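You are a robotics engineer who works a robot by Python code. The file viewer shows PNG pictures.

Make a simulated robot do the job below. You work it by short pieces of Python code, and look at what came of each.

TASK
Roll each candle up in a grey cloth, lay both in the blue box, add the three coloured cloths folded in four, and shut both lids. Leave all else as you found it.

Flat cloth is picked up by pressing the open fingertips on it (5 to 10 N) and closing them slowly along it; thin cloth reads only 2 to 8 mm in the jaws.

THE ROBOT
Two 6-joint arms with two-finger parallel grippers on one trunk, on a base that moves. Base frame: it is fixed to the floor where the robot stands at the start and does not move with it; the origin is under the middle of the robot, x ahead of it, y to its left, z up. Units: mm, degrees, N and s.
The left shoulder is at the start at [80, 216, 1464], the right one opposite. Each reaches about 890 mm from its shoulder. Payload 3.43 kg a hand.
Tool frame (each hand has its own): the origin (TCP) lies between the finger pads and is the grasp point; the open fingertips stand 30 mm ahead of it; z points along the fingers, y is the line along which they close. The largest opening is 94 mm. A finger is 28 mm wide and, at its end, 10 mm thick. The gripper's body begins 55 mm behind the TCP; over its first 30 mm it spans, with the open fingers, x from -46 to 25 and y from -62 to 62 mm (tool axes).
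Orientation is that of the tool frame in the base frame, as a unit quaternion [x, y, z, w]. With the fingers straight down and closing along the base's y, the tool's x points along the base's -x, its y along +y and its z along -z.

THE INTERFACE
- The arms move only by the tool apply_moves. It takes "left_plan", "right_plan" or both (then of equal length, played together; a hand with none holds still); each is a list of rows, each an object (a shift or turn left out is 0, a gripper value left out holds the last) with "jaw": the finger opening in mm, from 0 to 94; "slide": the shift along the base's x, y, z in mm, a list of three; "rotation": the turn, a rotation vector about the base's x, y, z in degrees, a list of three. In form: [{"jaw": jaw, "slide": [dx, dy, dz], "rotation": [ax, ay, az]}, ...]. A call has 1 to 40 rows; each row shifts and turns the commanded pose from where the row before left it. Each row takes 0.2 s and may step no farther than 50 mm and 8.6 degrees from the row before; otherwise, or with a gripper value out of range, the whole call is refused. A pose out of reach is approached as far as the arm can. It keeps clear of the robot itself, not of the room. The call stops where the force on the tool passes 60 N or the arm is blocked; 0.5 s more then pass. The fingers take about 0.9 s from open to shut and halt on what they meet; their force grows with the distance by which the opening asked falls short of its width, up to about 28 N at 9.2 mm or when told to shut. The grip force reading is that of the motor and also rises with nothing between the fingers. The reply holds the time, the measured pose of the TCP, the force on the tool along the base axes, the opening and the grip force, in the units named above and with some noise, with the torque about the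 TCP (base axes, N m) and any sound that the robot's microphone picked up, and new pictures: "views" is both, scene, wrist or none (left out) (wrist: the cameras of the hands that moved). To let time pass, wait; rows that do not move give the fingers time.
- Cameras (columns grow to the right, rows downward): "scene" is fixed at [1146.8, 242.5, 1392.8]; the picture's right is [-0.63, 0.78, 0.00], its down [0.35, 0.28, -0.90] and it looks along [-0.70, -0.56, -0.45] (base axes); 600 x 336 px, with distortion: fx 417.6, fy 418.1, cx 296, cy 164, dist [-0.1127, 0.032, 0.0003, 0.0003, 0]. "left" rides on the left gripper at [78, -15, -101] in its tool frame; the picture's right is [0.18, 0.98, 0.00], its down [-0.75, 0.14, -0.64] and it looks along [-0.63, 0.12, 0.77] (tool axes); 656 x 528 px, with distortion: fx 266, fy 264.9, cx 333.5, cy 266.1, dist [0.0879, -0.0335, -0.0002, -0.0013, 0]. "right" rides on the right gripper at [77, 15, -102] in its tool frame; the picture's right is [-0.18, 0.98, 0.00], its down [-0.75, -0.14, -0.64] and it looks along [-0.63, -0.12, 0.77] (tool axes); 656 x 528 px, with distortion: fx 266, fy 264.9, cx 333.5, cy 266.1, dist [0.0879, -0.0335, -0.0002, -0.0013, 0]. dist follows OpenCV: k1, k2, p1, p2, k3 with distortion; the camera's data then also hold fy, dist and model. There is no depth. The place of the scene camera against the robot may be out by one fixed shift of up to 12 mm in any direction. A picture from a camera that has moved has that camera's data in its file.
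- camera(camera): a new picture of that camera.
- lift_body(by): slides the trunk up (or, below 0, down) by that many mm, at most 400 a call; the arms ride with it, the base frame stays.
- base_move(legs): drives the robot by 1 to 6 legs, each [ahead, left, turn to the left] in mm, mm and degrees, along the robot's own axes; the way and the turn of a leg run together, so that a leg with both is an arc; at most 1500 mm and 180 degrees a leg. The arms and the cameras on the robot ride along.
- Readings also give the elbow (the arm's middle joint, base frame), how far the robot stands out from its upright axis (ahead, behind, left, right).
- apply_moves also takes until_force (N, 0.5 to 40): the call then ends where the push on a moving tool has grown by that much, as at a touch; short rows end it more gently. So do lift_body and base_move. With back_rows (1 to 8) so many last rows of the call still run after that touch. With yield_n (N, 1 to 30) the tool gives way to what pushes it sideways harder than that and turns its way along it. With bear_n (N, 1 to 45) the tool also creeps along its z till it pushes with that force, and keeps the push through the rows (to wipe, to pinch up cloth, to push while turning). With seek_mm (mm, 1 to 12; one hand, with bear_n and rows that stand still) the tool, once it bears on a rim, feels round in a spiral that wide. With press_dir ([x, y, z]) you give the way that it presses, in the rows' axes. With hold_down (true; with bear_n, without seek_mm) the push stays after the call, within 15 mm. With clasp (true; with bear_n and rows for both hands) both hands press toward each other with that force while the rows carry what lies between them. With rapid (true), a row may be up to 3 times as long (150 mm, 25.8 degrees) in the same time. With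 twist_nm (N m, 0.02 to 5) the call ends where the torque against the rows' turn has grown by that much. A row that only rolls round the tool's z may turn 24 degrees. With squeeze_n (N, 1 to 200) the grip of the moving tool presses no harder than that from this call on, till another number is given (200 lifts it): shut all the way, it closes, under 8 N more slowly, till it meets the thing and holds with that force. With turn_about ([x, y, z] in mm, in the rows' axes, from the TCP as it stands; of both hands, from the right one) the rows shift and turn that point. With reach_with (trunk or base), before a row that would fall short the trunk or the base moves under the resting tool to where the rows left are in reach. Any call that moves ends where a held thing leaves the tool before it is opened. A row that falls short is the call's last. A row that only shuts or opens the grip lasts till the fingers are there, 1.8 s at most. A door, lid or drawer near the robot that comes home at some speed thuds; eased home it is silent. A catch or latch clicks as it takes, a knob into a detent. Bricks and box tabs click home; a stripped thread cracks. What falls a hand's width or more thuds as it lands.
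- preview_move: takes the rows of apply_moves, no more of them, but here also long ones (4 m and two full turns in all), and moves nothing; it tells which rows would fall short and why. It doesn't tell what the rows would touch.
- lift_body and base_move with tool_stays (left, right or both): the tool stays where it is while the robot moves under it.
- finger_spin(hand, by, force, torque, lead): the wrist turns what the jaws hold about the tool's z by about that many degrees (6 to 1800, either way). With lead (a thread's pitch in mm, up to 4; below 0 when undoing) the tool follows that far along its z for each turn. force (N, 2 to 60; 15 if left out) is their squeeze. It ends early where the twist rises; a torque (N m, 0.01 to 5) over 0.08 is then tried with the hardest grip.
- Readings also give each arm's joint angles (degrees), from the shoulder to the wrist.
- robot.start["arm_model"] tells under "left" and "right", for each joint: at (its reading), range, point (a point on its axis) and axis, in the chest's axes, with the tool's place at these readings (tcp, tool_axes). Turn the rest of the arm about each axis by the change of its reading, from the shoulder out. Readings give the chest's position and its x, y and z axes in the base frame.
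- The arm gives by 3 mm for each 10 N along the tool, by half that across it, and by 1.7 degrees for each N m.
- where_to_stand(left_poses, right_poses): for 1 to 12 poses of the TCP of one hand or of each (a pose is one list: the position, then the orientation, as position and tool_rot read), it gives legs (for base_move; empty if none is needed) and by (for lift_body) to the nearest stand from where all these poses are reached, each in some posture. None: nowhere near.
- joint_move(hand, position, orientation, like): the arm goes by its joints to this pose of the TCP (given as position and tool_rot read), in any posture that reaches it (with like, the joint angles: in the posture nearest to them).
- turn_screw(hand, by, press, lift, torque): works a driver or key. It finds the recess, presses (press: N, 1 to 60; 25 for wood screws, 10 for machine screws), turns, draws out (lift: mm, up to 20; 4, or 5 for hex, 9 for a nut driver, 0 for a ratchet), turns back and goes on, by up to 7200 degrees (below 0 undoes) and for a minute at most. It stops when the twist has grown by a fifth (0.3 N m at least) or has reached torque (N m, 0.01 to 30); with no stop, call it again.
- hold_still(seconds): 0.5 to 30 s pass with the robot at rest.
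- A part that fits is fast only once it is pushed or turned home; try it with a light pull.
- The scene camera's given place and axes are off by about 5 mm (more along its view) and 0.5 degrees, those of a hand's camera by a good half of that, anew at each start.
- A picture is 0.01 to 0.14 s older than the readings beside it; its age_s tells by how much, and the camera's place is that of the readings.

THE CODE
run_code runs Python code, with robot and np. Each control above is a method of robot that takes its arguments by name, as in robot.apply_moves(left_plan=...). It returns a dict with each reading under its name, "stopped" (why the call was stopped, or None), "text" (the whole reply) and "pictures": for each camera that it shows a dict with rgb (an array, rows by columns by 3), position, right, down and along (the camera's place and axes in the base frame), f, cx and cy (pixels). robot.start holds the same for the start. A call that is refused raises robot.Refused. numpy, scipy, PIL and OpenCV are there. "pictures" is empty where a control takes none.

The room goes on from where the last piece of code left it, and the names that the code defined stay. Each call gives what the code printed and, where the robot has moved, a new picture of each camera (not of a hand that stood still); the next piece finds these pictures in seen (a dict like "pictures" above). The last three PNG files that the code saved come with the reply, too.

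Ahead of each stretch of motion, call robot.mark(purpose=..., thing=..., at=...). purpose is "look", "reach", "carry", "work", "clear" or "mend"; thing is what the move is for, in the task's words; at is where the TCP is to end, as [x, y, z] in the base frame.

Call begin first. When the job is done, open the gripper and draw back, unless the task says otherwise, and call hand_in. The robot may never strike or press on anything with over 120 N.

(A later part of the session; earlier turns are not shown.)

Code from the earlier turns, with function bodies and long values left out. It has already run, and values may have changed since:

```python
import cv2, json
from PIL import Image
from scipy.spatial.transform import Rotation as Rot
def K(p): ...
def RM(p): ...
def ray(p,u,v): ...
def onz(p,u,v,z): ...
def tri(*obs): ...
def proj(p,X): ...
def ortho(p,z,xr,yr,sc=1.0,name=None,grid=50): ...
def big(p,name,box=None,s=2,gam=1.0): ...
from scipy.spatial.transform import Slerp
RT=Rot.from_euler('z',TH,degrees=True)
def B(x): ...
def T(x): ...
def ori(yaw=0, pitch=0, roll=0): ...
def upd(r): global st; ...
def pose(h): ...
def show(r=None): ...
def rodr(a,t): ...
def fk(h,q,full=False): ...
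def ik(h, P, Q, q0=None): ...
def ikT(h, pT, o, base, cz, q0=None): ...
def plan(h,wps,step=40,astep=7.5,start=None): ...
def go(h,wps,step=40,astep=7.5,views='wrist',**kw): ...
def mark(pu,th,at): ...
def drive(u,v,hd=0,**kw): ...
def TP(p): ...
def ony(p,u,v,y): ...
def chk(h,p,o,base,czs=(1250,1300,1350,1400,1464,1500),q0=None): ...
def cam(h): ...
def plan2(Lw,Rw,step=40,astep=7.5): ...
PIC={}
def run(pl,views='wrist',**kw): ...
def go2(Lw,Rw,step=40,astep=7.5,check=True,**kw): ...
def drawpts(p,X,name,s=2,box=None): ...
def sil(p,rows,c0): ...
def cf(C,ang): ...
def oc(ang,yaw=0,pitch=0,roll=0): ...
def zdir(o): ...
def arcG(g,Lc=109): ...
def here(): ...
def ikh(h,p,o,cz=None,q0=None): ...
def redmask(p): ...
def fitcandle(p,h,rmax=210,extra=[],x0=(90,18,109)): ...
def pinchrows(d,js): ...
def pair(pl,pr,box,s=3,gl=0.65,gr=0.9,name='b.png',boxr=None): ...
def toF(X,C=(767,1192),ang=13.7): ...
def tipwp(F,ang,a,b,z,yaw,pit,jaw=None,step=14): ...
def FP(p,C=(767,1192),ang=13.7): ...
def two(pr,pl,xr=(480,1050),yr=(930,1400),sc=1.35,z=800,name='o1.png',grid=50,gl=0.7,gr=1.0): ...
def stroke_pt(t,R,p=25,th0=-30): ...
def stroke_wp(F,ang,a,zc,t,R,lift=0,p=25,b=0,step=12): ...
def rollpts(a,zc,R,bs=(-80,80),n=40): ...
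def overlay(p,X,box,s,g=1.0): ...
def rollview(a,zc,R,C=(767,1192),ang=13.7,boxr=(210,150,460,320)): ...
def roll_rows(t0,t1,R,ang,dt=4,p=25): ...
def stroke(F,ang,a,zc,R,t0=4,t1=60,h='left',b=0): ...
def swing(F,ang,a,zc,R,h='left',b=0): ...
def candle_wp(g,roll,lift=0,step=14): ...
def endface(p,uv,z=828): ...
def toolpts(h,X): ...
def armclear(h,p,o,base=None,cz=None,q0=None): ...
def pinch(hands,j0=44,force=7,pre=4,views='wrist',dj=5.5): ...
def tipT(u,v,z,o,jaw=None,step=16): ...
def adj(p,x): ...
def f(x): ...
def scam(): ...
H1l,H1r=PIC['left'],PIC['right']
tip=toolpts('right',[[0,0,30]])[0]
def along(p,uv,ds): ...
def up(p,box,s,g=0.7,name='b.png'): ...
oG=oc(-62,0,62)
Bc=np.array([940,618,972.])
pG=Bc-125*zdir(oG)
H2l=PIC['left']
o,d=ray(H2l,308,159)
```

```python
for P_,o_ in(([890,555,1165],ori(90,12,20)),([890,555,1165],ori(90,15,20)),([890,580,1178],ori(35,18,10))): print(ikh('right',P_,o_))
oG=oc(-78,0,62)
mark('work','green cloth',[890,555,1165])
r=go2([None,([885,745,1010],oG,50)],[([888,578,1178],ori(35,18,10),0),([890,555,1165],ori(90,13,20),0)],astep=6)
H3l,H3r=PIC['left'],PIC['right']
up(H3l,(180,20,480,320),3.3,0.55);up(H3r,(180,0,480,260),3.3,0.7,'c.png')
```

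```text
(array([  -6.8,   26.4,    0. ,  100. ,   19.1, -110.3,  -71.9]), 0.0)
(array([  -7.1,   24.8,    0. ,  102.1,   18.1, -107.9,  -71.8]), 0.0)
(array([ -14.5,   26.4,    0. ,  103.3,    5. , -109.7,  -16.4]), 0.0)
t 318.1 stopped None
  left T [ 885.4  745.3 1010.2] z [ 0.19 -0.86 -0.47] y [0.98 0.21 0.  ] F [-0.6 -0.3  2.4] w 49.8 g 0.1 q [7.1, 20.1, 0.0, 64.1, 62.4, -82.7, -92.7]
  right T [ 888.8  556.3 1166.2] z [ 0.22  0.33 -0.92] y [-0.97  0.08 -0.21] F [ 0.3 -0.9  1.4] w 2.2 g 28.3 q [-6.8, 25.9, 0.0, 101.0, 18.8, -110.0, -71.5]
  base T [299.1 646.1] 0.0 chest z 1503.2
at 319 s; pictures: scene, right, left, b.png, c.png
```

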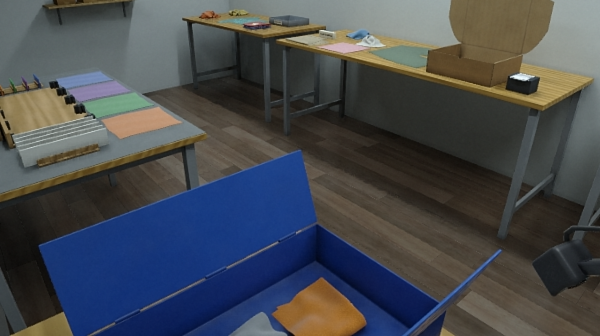

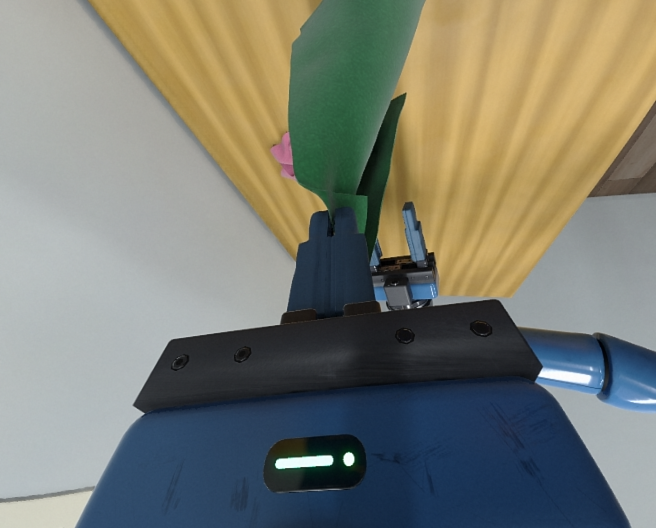

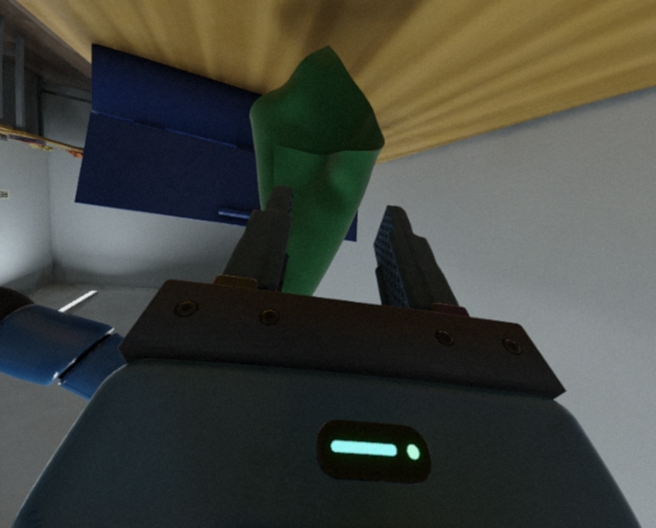

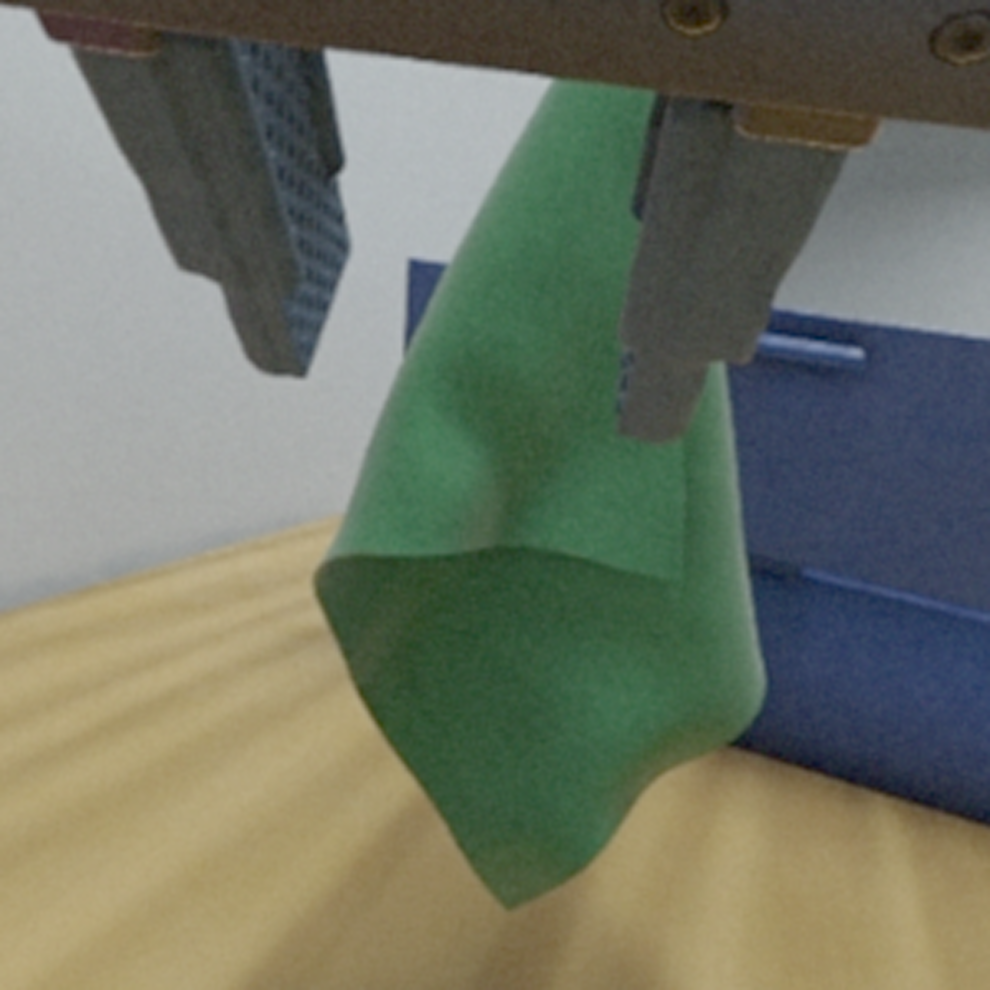

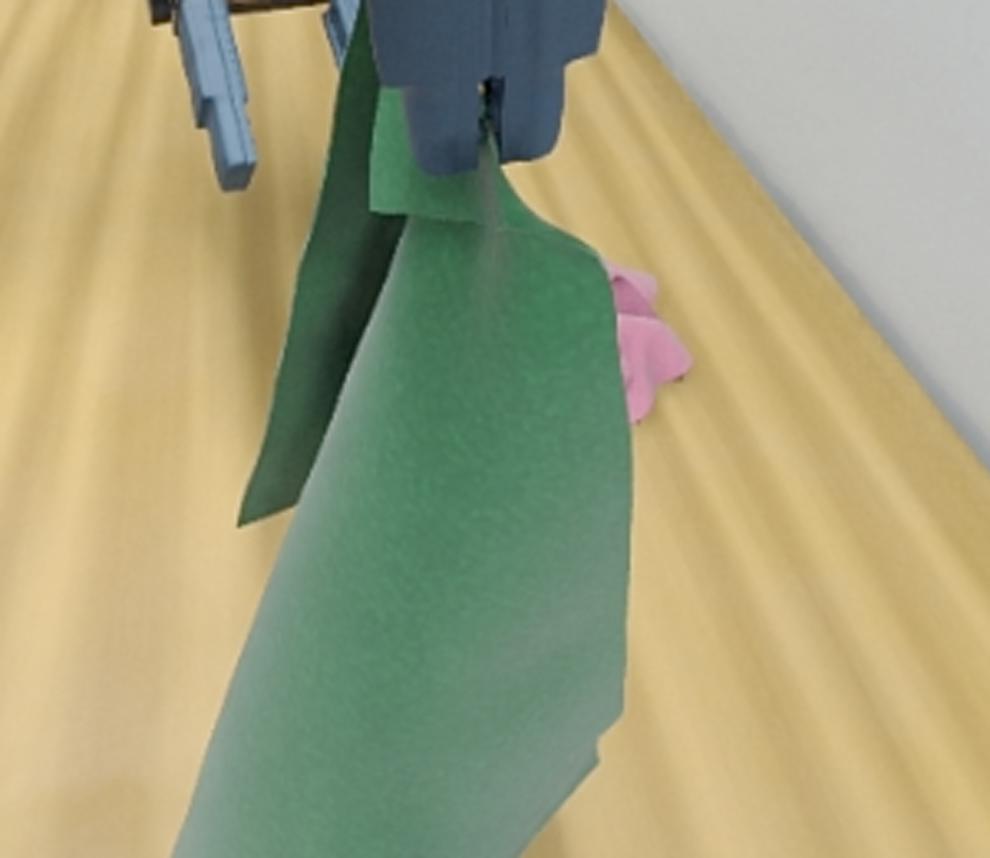

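```python
tip=toolpts('right',[[0,0,30]])[0];print('tip',tip.round())
print('B',tri((H3l,273,144.5),(H3r,406.5,92.5)))
def epi(p1,uv,p2,ks):
    o,d=ray(p1,*uv)
    for k in ks:
        X=o+d*k;print('   ',X.round(),round(np.linalg.norm(X-tip)),proj(p2,X).round())
print('flap bottom edge hidden pt');epi(H3r,(390,100),H3l,range(280,380,20))
print('far fold');epi(H3l,(384,145),H3r,range(240,360,20))
print('near fold');epi(H3l,(249,110),H3r,range(280,400,20))
print('edge up');epi(H3r,(390,168),H3l,range(160,260,20))
```

```text
tip [ 895.  566. 1139.]
B (array([861.1, 613.5, 943.9]), [0.6, 0.6])
flap bottom edge hidden pt
    [873. 591. 989.] 154 [[278. 201.]]
    [874. 601. 971.] 172 [[283. 182.]]
    [876. 612. 954.] 191 [[288. 162.]]
    [877. 622. 937.] 210 [[294. 138.]]
    [879. 632. 920.] 229 [[301. 112.]]
far fold
    [944. 654. 932.] 229 [[337. 135.]]
    [952. 636. 928.] 230 [[327. 120.]]
    [960. 619. 923.] 232 [[317. 103.]]
    [969. 601. 918.] 235 [[305.  85.]]
    [977. 583. 913.] 241 [[293.  66.]]
    [985. 566. 908.] 247 [[280.  46.]]
near fold
    [841. 594. 918.] 229 [[429.  50.]]
    [840. 575. 913.] 232 [[431.  21.]]
    [840. 556. 908.] 237 [[432. -11.]]
    [840. 536. 903.] 244 [[434. -46.]]
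    [839. 517. 898.] 252 [[434. -85.]]
    [839. 498. 893.] 262 [[ 434. -123.]]
edge up
    [ 864.  556. 1110.] 43 [[255. 304.]]
    [ 866.  569. 1095.] 53 [[258. 296.]]
    [ 868.  583. 1080.] 67 [[262. 287.]]
    [ 869.  596. 1065.] 83 [[266. 277.]]
    [ 871.  609. 1050.] 101 [[270. 266.]]
at 319 s; pictures: none, as the robot has not moved
```

```python
oG=oc(10,0,66);gtip=np.array([886,618,955.])
pre=tipT(*(gtip-62*zdir(oG)),oG,40,25)
print(pre[0],ikh('left',pre[0],oG),ikh('left',gtip-30*zdir(oG),oG))
mark('reach','green cloth',gtip-30*zdir(oG))
r=go2([([810,700,1010],oc(-40,0,63),40),pre],None,astep=8)
H4l=PIC['left'];PIC['right']=cam('right');H4r=PIC['right']
up(H4l,(200,40,460,320),3.4,0.55)
```

```text
[803.23066825 603.40553364 992.41977116] (array([-50.5,   4.4,   0. ,  79.8, 114.3,  60.7, -97. ]), 0.0) (array([-43.5,  11. ,   0. ,  66.6, 110.9,  51.9, -93. ]), 0.0)
t 323.9 stopped None
  left T [803.2 603.2 992.7] z [ 0.9   0.16 -0.41] y [-0.18  0.98  0.  ] F [-2.   0.8 -0.2] w 39.8 g 0.0 q [-50.8, 4.8, 0.0, 79.3, -66.0, -61.1, 83.3]
  right T [ 888.9  556.  1165.9] z [ 0.22  0.33 -0.92] y [-0.97  0.08 -0.21] F [ 0.2 -2.3  1. ] w 2.2 g 28.4 q [-6.8, 25.9, 0.0, 100.9, 18.8, -110.0, -71.5]
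  base T [299.1 646.1] 0.0 chest z 1503.2
at 325 s; pictures: scene, left, b.png
```

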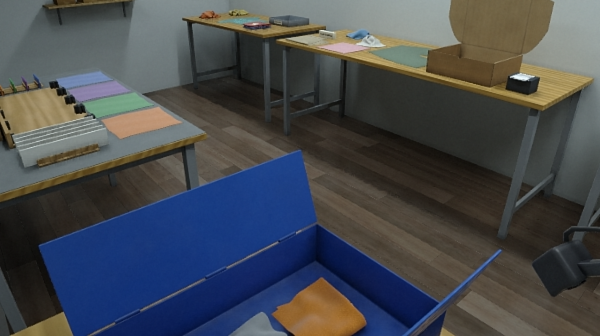

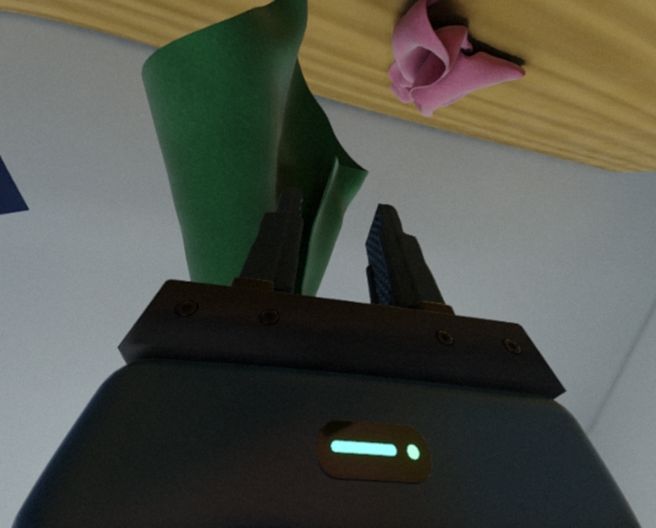

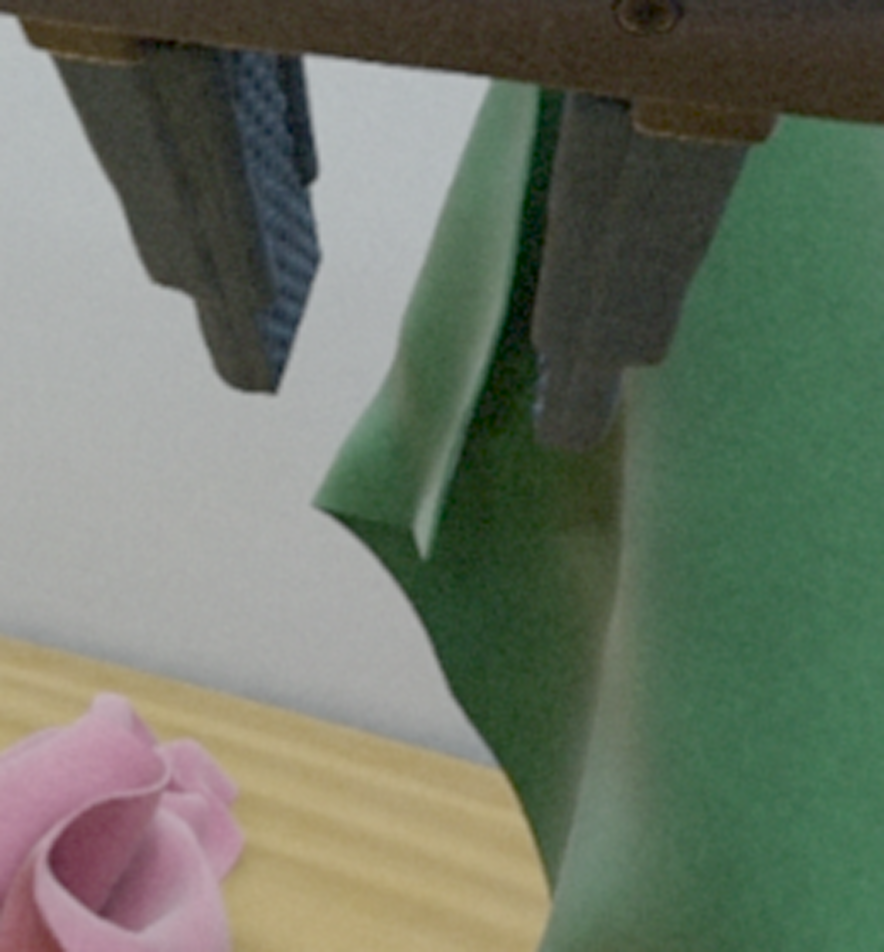

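```python
Bn,e=tri((H4l,335,156),(H4r,406.5,92.5),(H3l,273,144.5));print(Bn,e)
gt=Bn+np.array([25,4.5,11])
r=go2([tipT(*gt,oG,40,14)],None,views='wrist')
PIC['right']=cam('right')
pair(PIC['left'],PIC['right'],(230,60,450,300),2.8,gl=0.55,boxr=(280,20,500,260))
```

```text
[861.3 611.3 943.7] [1.9, 2.1, 0.5]
t 326.8 stopped None
  left T [859.8 611.7 966.3] z [ 0.9   0.16 -0.41] y [-0.17  0.98  0.  ] F [-2.3  2.   0.8] w 39.8 g 0.1 q [-43.9, 11.7, 0.0, 65.6, -69.5, -52.1, 87.7]
  right T [ 889.3  556.2 1165.7] z [ 0.22  0.33 -0.92] y [-0.97  0.08 -0.21] F [ 0.2 -2.3 -1. ] w 2.2 g 27.4 q [-6.8, 25.9, 0.0, 100.9, 18.8, -110.0, -71.5]
  base T [299.1 646.1] 0.0 chest z 1503.2
at 327 s; pictures: scene, left, b.png
```

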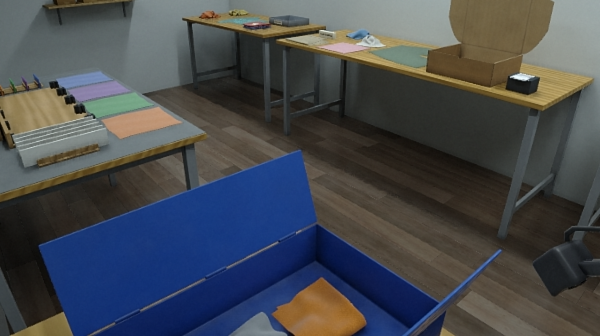

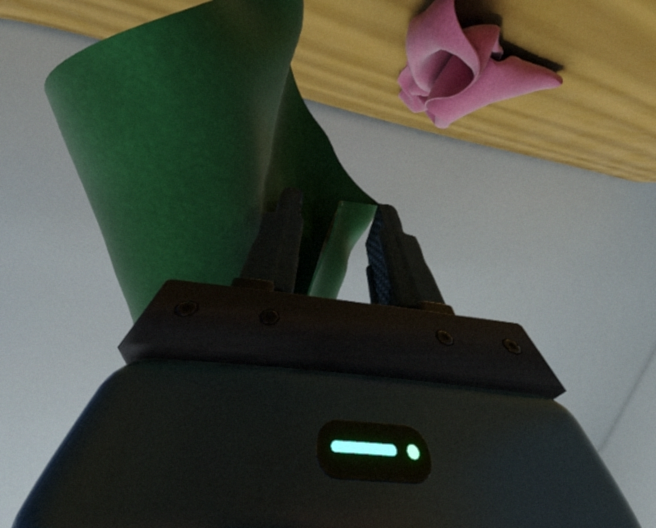

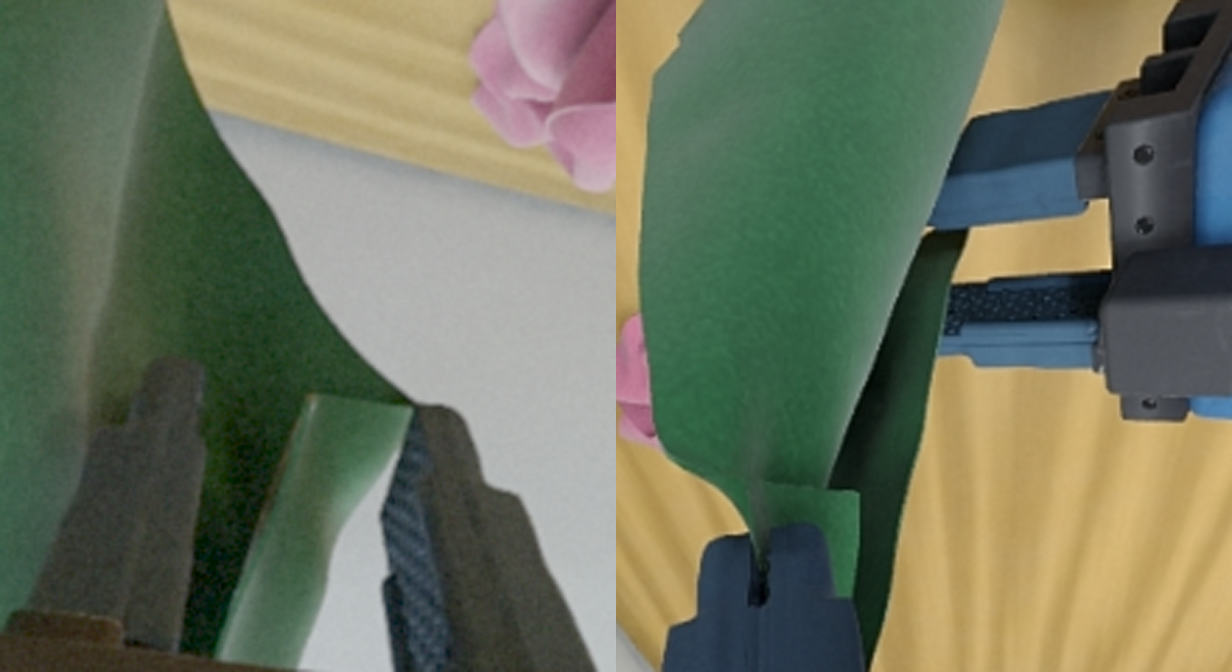

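```python
mark('work','green cloth',[860,720,1110])
r=go2([(None,None,0)],None,views='none',check=False)
cR=toolpts('right',[[-14,0,30]])[0];cL=toolpts('left',[[-14,0,30]])[0];D=np.linalg.norm(cR-cL);print(cR,cL,D)
def cornerwp(c,o,jaw=0,step=22): return (np.array(c,float)-(RT.inv()*o).apply([-14,0,30]),o,jaw,step)
def spread(cR,cL,oR0,oL0,cR1,oR1,oL1,D1,n=4):
    sl=Slerp([0,1],Rot.concatenate([oL0,oL1]));sr=Slerp([0,1],Rot.concatenate([oR0,oR1]))
    d0=(cL-cR)/np.linalg.norm(cL-cR);d1=np.array([0,1.,0]);Lw=[];Rw=[];D0=np.linalg.norm(cL-cR)
    for k in range(1,n+1):
        s_=k/n;d=d0*(1-s_)+d1*s_;d/=np.linalg.norm(d);c=cR+(np.array(cR1)-cR)*s_**1.5
        Dk=D0+(D1-D0)*s_-10*np.sin(np.pi*s_)
        Rw.append(cornerwp(c,sr(s_)));Lw.append(cornerwp(c+d*Dk,sl(s_)))
    return Lw,Rw
Lw,Rw=spread(cR,cL,pose('right')[1],pose('left')[1],[860,530,1075],ori(90,8,28),ori(-90,8,-12),178)
q=None
for w,w2 in zip(Lw,Rw):
    q,e=ikh('left',w[0],w[1],q0=q);print(w[0].round(),q,e,w2[0].round(),ikh('right',w2[0],w2[1])[1])
```

```text
t 328.3 stopped None
  left T [858.8 612.3 966.4] z [ 0.9   0.16 -0.41] y [-0.17  0.98 -0.  ] F [-2.2  1.8  0.3] w 6.5 g 28.6 q [-43.9, 11.5, 0.0, 65.8, -69.4, -52.1, 87.6]
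  right T [ 888.8  556.3 1166. ] z [ 0.22  0.33 -0.92] y [-0.97  0.08 -0.21] F [-0.1 -2.5 -0.9] w 2.2 g 27.5 q [-6.8, 25.9, 0.0, 100.9, 18.8, -110.0, -71.5]
  base T [299.1 646.1] 0.0 chest z 1503.2
[ 895.52184844  579.42498216 1143.30904601] [891.37445944 618.0460483  967.0319285 ] 180.50598256580392
[855. 664. 989.] [-30.6   0.4   0.   89.5 -32.5 -41.2  27.4] 0.0 [ 885.  549. 1157.] 0.0
[ 854.  709. 1026.] [-16.9   0.4   0.  102.1   2.5 -59.  -27.6] 0.0 [ 878.  537. 1140.] 0.0
[ 855.  732. 1069.] [-10.4   9.3   0.  104.8  11.9 -87.1 -54.7] 0.0 [ 868.  522. 1119.] 0.0
[ 856.  728. 1101.] [ -11.6   20.6    0.    98.5   10.6 -108.5  -73.3] 0.0 [ 856.  504. 1095.] 0.0
at 329 s; pictures: scene, left
```

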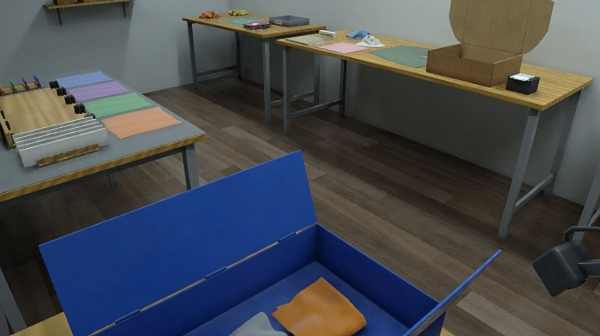

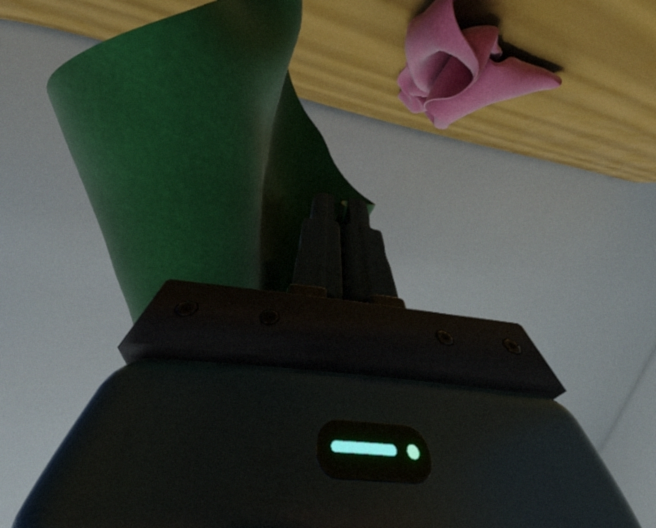

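```python
r=go2(Lw,Rw,astep=6.5)
pair(PIC['left'],PIC['right'],(190,0,480,300),2.2,gl=0.6)
```

```text
t 334.0 stopped None
  left T [ 856.3  727.5 1101.2] z [ 0.13 -0.2  -0.97] y [0.99 0.03 0.13] F [-1.4 -1.2 -0.7] w 6.1 g 27.9 q [-11.9, 21.0, 0.0, 98.1, 10.5, -108.8, -72.9]
  right T [ 856.   503.4 1094.2] z [ 0.14  0.47 -0.87] y [-0.99  0.06 -0.13] F [-0.   0.7 -1.3] w 2.2 g 28.2 q [3.1, 18.0, 0.0, 97.6, 29.5, -106.0, -81.0]
  base T [299.1 646.1] 0.0 chest z 1503.2
at 335 s; pictures: scene, right, left, b.png
```

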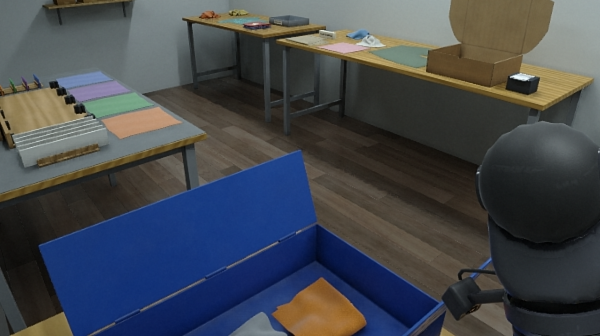

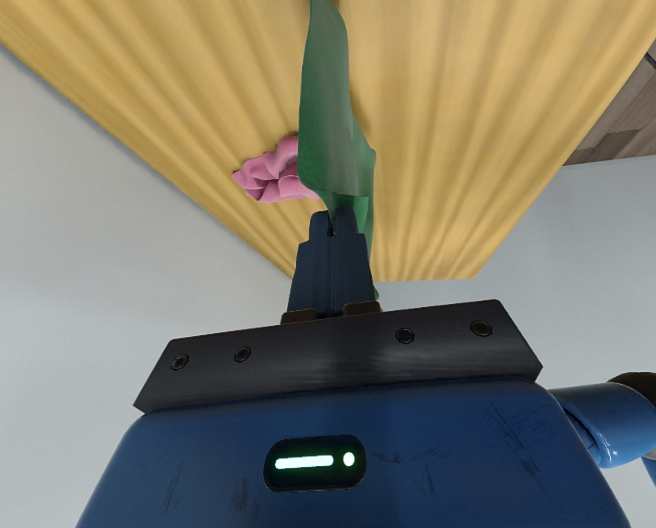

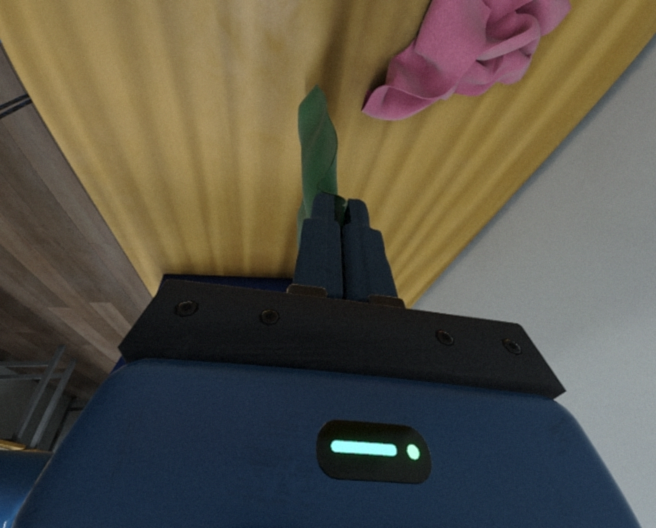

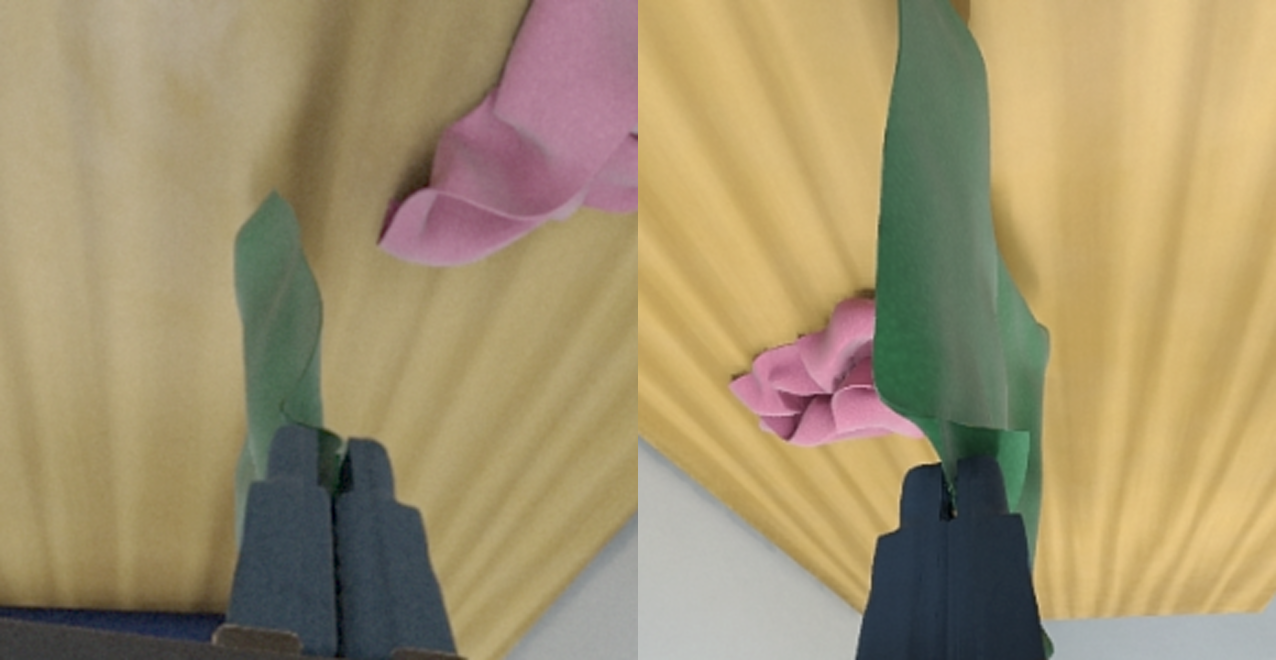

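```python
lay=[(888,1050,8),(868,1015,10),(800,950,17),(725,885,25),(665,842,32),(628,826,35)]
Lw=[cornerwp([u,545+180,z-(3 if z<830 else 0)],ori(-90,p,-12),0,22) for u,z,p in lay];Rw=[cornerwp([u,545,z+(3 if z<830 else 0)],ori(90,p,26),0,22) for u,z,p in lay]
print([armclear('right',*w[:2])['clear'] for w in Rw])
mark('work','green cloth',Rw[-1][0])
r=go2(Lw,Rw,astep=6)
```

```text
[170, 154, 136, 118, 138, 170]
t 339.2 stopped None
  left T [610.6 743.4 844.6] z [ 0.57 -0.18 -0.8 ] y [0.82 0.11 0.56] F [-1.1 -0.9  1.1] w 6.1 g 27.9 q [-36.4, -27.8, 0.0, 95.1, -20.8, -33.9, -36.5]
  right T [610.7 521.4 844.9] z [ 0.57  0.36 -0.74] y [-0.82  0.25 -0.51] F [0.9 1.1 0.9] w 2.2 g 27.8 q [-7.3, -30.4, 0.0, 93.7, 36.6, -28.5, -101.4]
  base T [299.1 646.1] 0.0 chest z 1503.2
at 340 s; pictures: scene, right, left
```

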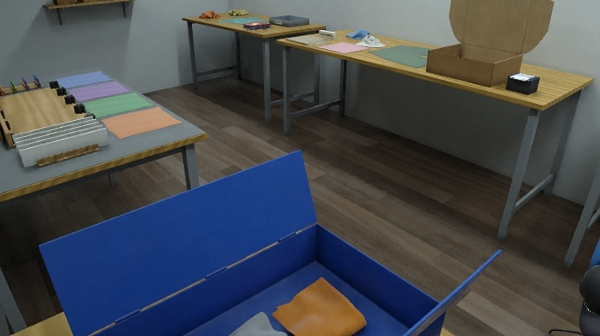

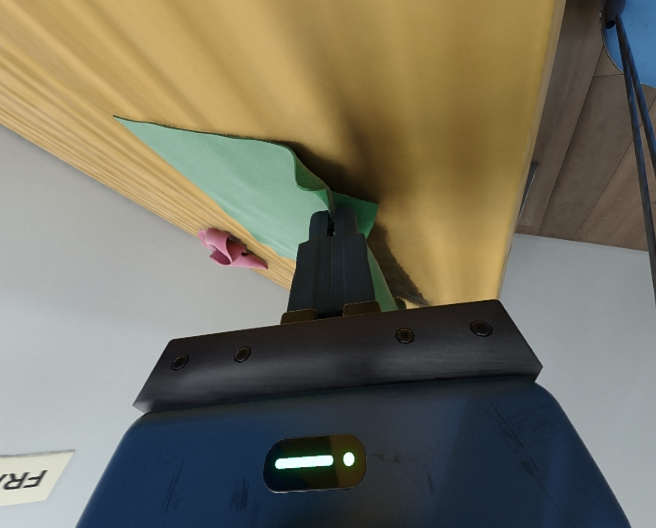

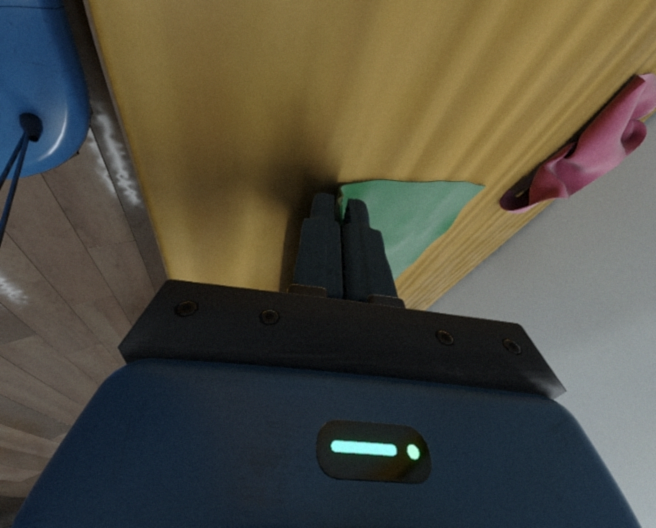

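```python
def release2(j=20,back=40):
    W={}
    for h in('left','right'):
        P,Q=pose(h);p_=T(P);z_=zdir(Q)
        W[h]=[(p_+[0,0,1],None,j),(p_+[0,0,2],None,j),(p_+[0,0,3],None,j),(p_-back*z_,None,j,13)]
    mark('clear','cloth',W['right'][-1][0])
    return go2(W['left'],W['right'],views='none',check=False)
release2()
mark('reach','green cloth',[722,548,930])
r=go2([([640,745,915],ori(-90,18,-6),44),([722,730,935],ori(-90),44)],[([640,525,915],ori(90,18,13),44),([722,548,935],ori(90),44)],astep=7)
two(PIC['right'],PIC['left'],(560,900),(470,800),2,z=802,grid=25)
```

```text
t 343.1 stopped None
  left T [587.5 750.5 876.5] z [ 0.58 -0.18 -0.8 ] y [0.82 0.12 0.57] F [-1.7 -0.1  1.1] w 20.2 g 0.1 q [-40.1, -33.4, 0.0, 104.0, -22.4, -37.9, -32.8]
  right T [588.  507.9 875. ] z [ 0.58  0.36 -0.73] y [-0.82  0.25 -0.52] F [ 0.6 -1.2  0.7] w 20.2 g 0.0 q [-1.3, -36.1, 0.0, 102.1, 38.3, -33.6, -106.8]
  base T [299.1 646.1] 0.0 chest z 1503.2
t 345.2 stopped None
  left T [722.2 730.5 934.7] z [-0.    0.01 -1.  ] y [ 1.  0. -0.] F [ 0.2 -0.2  0.1] w 44.2 g 0.1 q [-21.4, 2.1, 0.0, 94.1, -0.4, -96.4, -68.5]
  right T [721.1 547.7 934.8] z [-0.  0. -1.] y [-1.    0.01  0.  ] F [ 1.1 -1.6  0. ] w 44.2 g 0.1 q [-18.4, 0.8, 0.0, 95.5, 0.1, -96.4, -71.2]
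  base T [299.2 646.1] 0.0 chest z 1503.2
at 345 s; pictures: scene, right, left, o1.png
```

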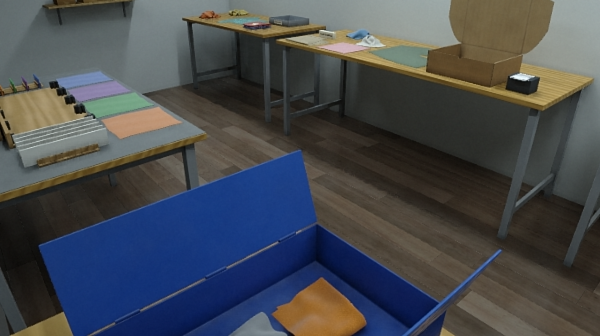

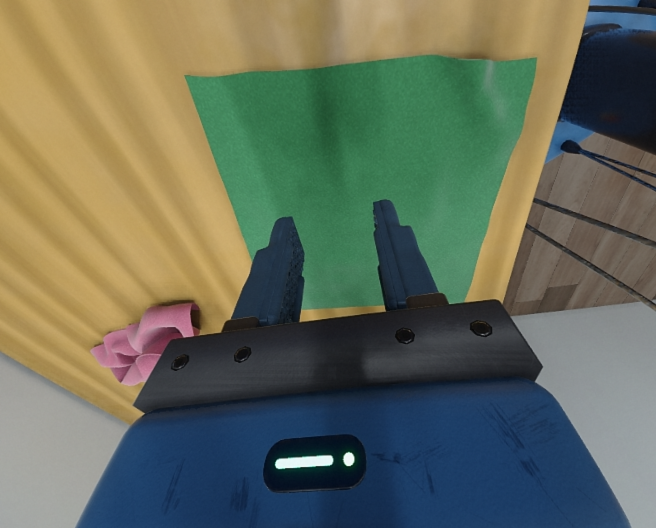

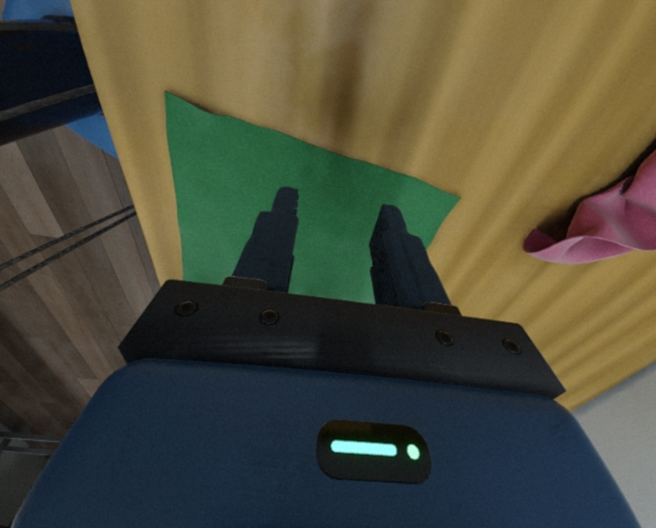

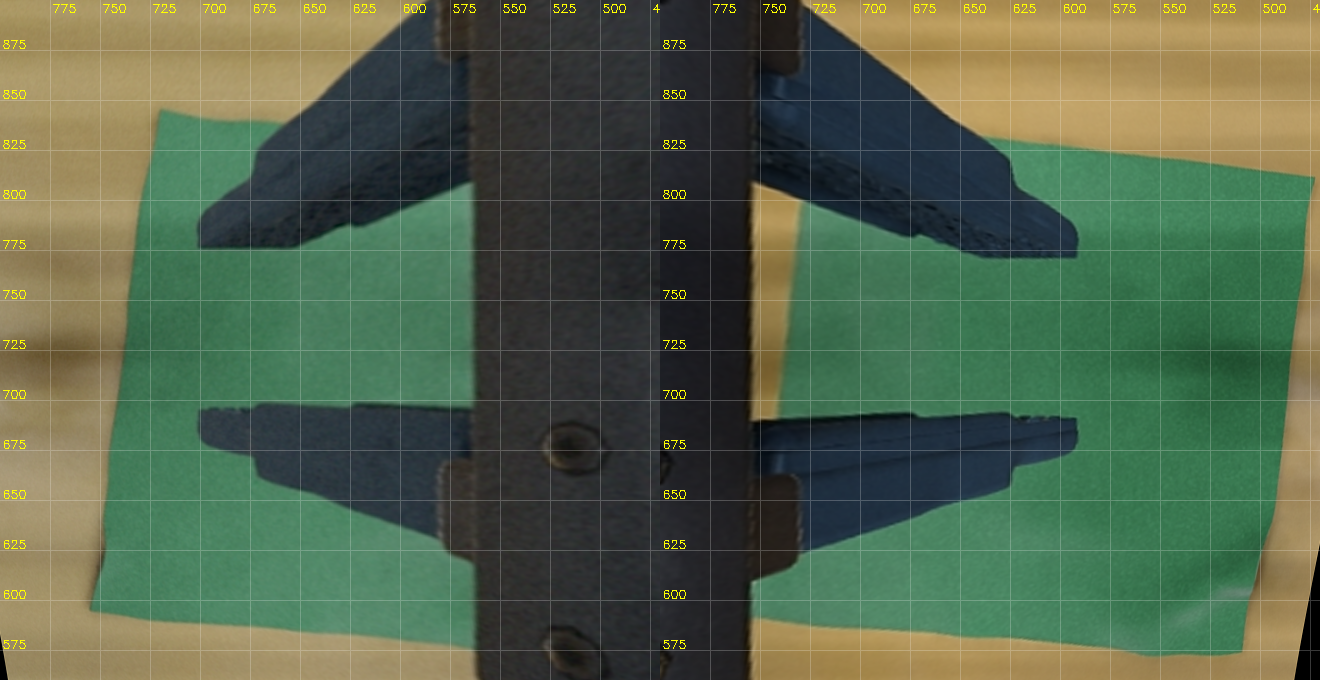

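```python
def pinch(hands,j0=44,force=7,pre=3,views='wrist',dj=6):
    js=[j0]*pre+[float(j) for j in np.arange(j0-dj,7,-dj)]+[0,0,0,0]
    rows=[dict(jaw=j,slide=[0.6*(-1)**i if pre<=i<len(js)-3 else 0,0,0]) for i,j in enumerate(js)]
    return run({h+'_plan':rows for h in hands},bear_n=force,views=views)
ang=-7;FG=cf((704.5,614),ang);oLg=oc(ang,-90);oRg=oc(ang,90)
mark('reach','green cloth',FG(0,-68,833))
r=go2([(FG(0,68,855),oLg,None,30),(FG(0,68,833),oLg,None,12)],[(FG(0,-68,855),oRg,None,30),(FG(0,-68,833),oRg,None,12)],views='none')
mark('work','green cloth',FG(0,-68,831))
r=pinch(['left','right'])
two(FP(PIC['right'],(704.5,614),ang),FP(PIC['left'],(704.5,614),ang),(-140,140),(-150,150),2.2,z=802,grid=25)
```

```text
t 347.1 stopped None
  left T [712.6 681.1 833.8] z [ 0.  0. -1.] y [ 0.99 -0.12  0.  ] F [ 0.1 -1.   0.7] w 44.2 g 0.0 q [-28.7, 6.8, 0.0, 70.0, -0.1, -76.5, -68.3]
  right T [696.4 546.2 833. ] z [-0. -0. -1.] y [-0.99  0.12  0.  ] F [0.3 0.7 0.1] w 44.2 g 0.1 q [-19.6, -0.3, 0.0, 78.2, 0.1, -78.1, -63.7]
  base T [299.2 646.1] 0.0 chest z 1503.2
t 353.0 stopped None
  left T [712.5 680.8 831.4] z [ 0.  0. -1.] y [ 0.99 -0.13  0.  ] F [ 0.6 -0.7  7. ] w 2.2 g 21.5 q [-28.8, 7.2, 0.0, 68.9, -0.1, -76.0, -68.3]
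  right T [696.6 546.8 831.5] z [ 0.  0. -1.] y [-0.99  0.12 -0.  ] F [ 0.4 -0.4  7.9] w 2.2 g 21.1 q [-19.6, -0.2, 0.0, 77.7, 0.1, -77.4, -63.3]
  base T [299.1 646.1] 0.0 chest z 1503.2
at 353 s; pictures: scene, right, left, o1.png
```

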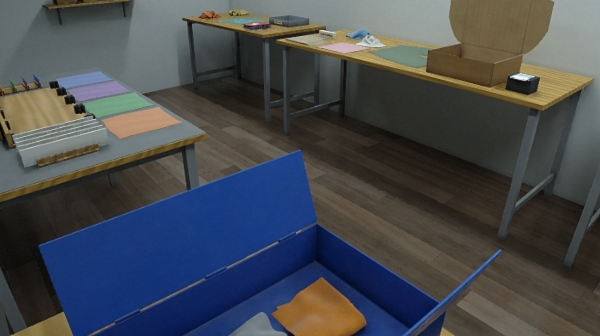

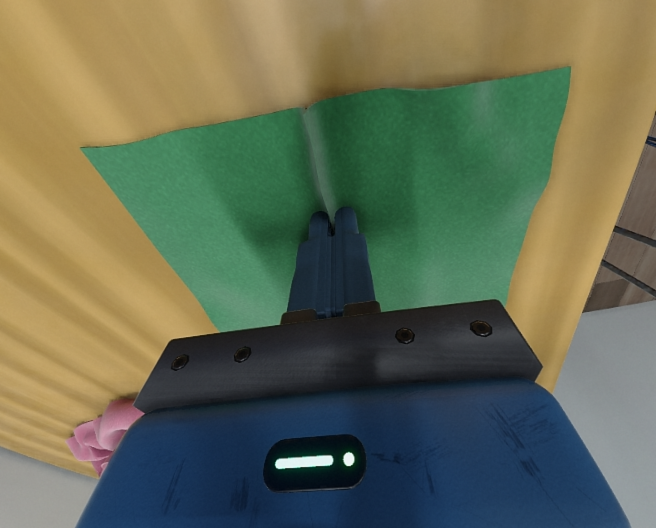

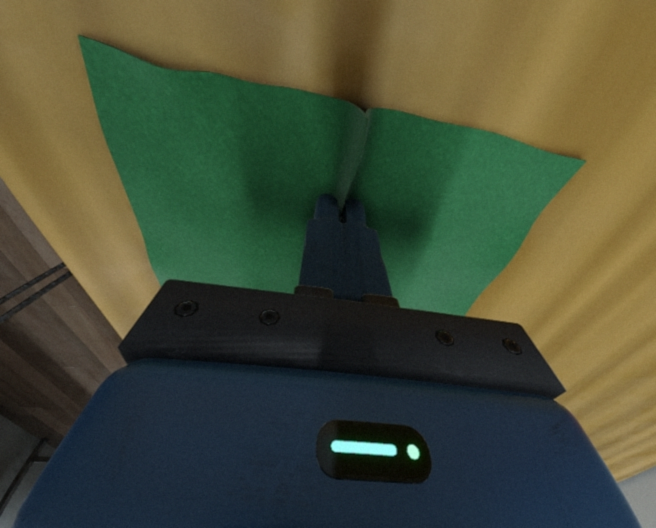

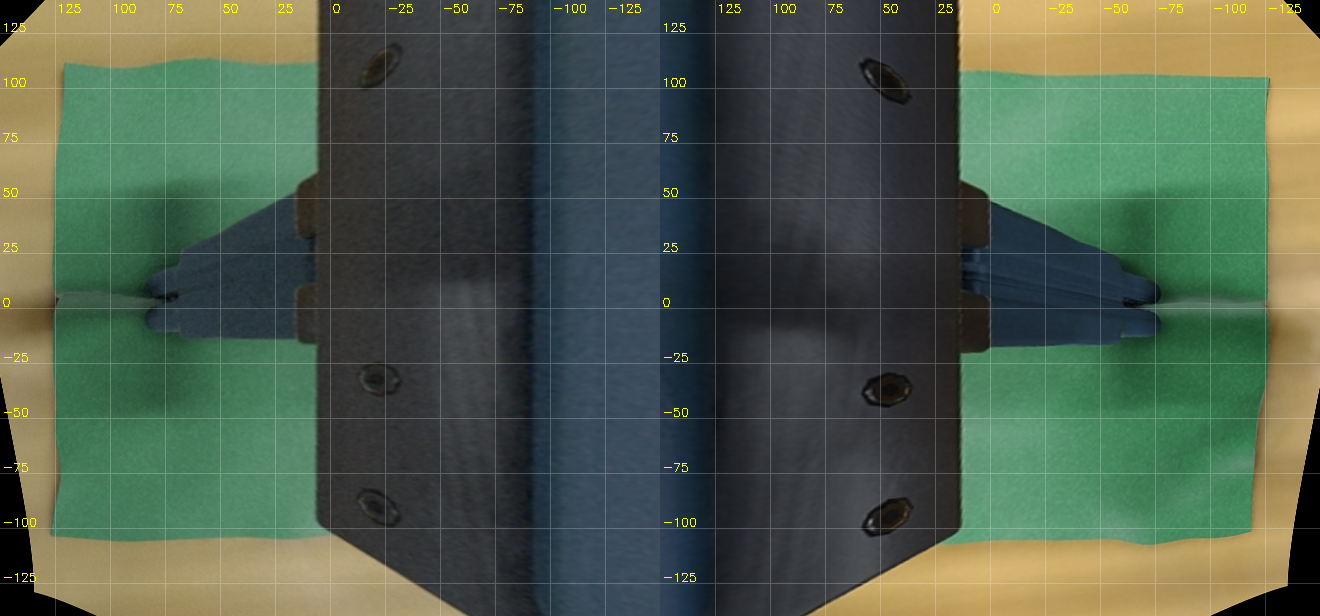

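```python
def halffold(F,ang,vc,hb,u0=785):
    mark('work','cloth folded in half',[u0-135+0,vc-hb,840])
    Lw=[(F(5,hb,900),oc(ang*.7,-90),0),([u0,vc+hb,965],ori(-90),0),([u0,vc+hb,965],ori(-90),0),([u0,vc+hb,965],ori(-90),0)]
    Rw=[(F(5,-hb,900),oc(ang*.7,90),0),([u0,vc-hb,965],ori(90),0),([u0,vc-hb,965],ori(90),0),([u0,vc-hb,965],ori(90),0)]
    r=go2(Lw[:2],Rw[:2],step=22)
    pair(PIC['left'],PIC['right'],(200,20,470,320),2.2,name='c.png')
    lay=[(-11,908,3),(-37,880,12),(-75,850,24),(-113,827,35),(-135,817,40)]
    Lw=[tipT(u0+u,vc+hb,z,ori(-90,p),0) for u,z,p in lay];Rw=[tipT(u0+u,vc-hb,z,ori(90,p),0) for u,z,p in lay]
    return go2(Lw,Rw,astep=6)
r=halffold(FG,ang,614,67.5)
```

```text
t 355.4 stopped None
  left T [784.8 682.2 962.8] z [-0. -0. -1.] y [ 1.  0. -0.] F [ 0.6 -1.   0.5] w 2.2 g 20.9 q [-24.0, 14.3, 0.0, 83.6, 0.3, -97.9, -65.8]
  right T [784.6 546.  961.9] z [ 0.  0. -1.] y [-1.  0.  0.] F [ 1.5 -0.8  0.7] w 2.2 g 21.8 q [-15.6, 10.4, 0.0, 88.6, 0.0, -99.1, -74.2]
  base T [299.2 646.1] 0.0 chest z 1503.2
t 360.8 stopped None
  left T [630.  681.7 839.4] z [ 0.64 -0.   -0.77] y [ 0.77 -0.    0.64] F [-2.1 -0.6 -0.1] w 2.2 g 21.2 q [-56.7, -16.1, 0.0, 85.2, -42.3, -52.8, -12.0]
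  right T [630.6 546.6 840. ] z [ 0.64 -0.   -0.77] y [-0.77 -0.01 -0.64] F [-0.8 -2.6  0.7] w 2.2 g 21.0 q [-43.4, -23.6, 0.0, 90.5, -40.2, -43.3, -22.7]
  base T [299.1 646.1] 0.0 chest z 1503.2
at 361 s; pictures: scene, right, left, c.png
```

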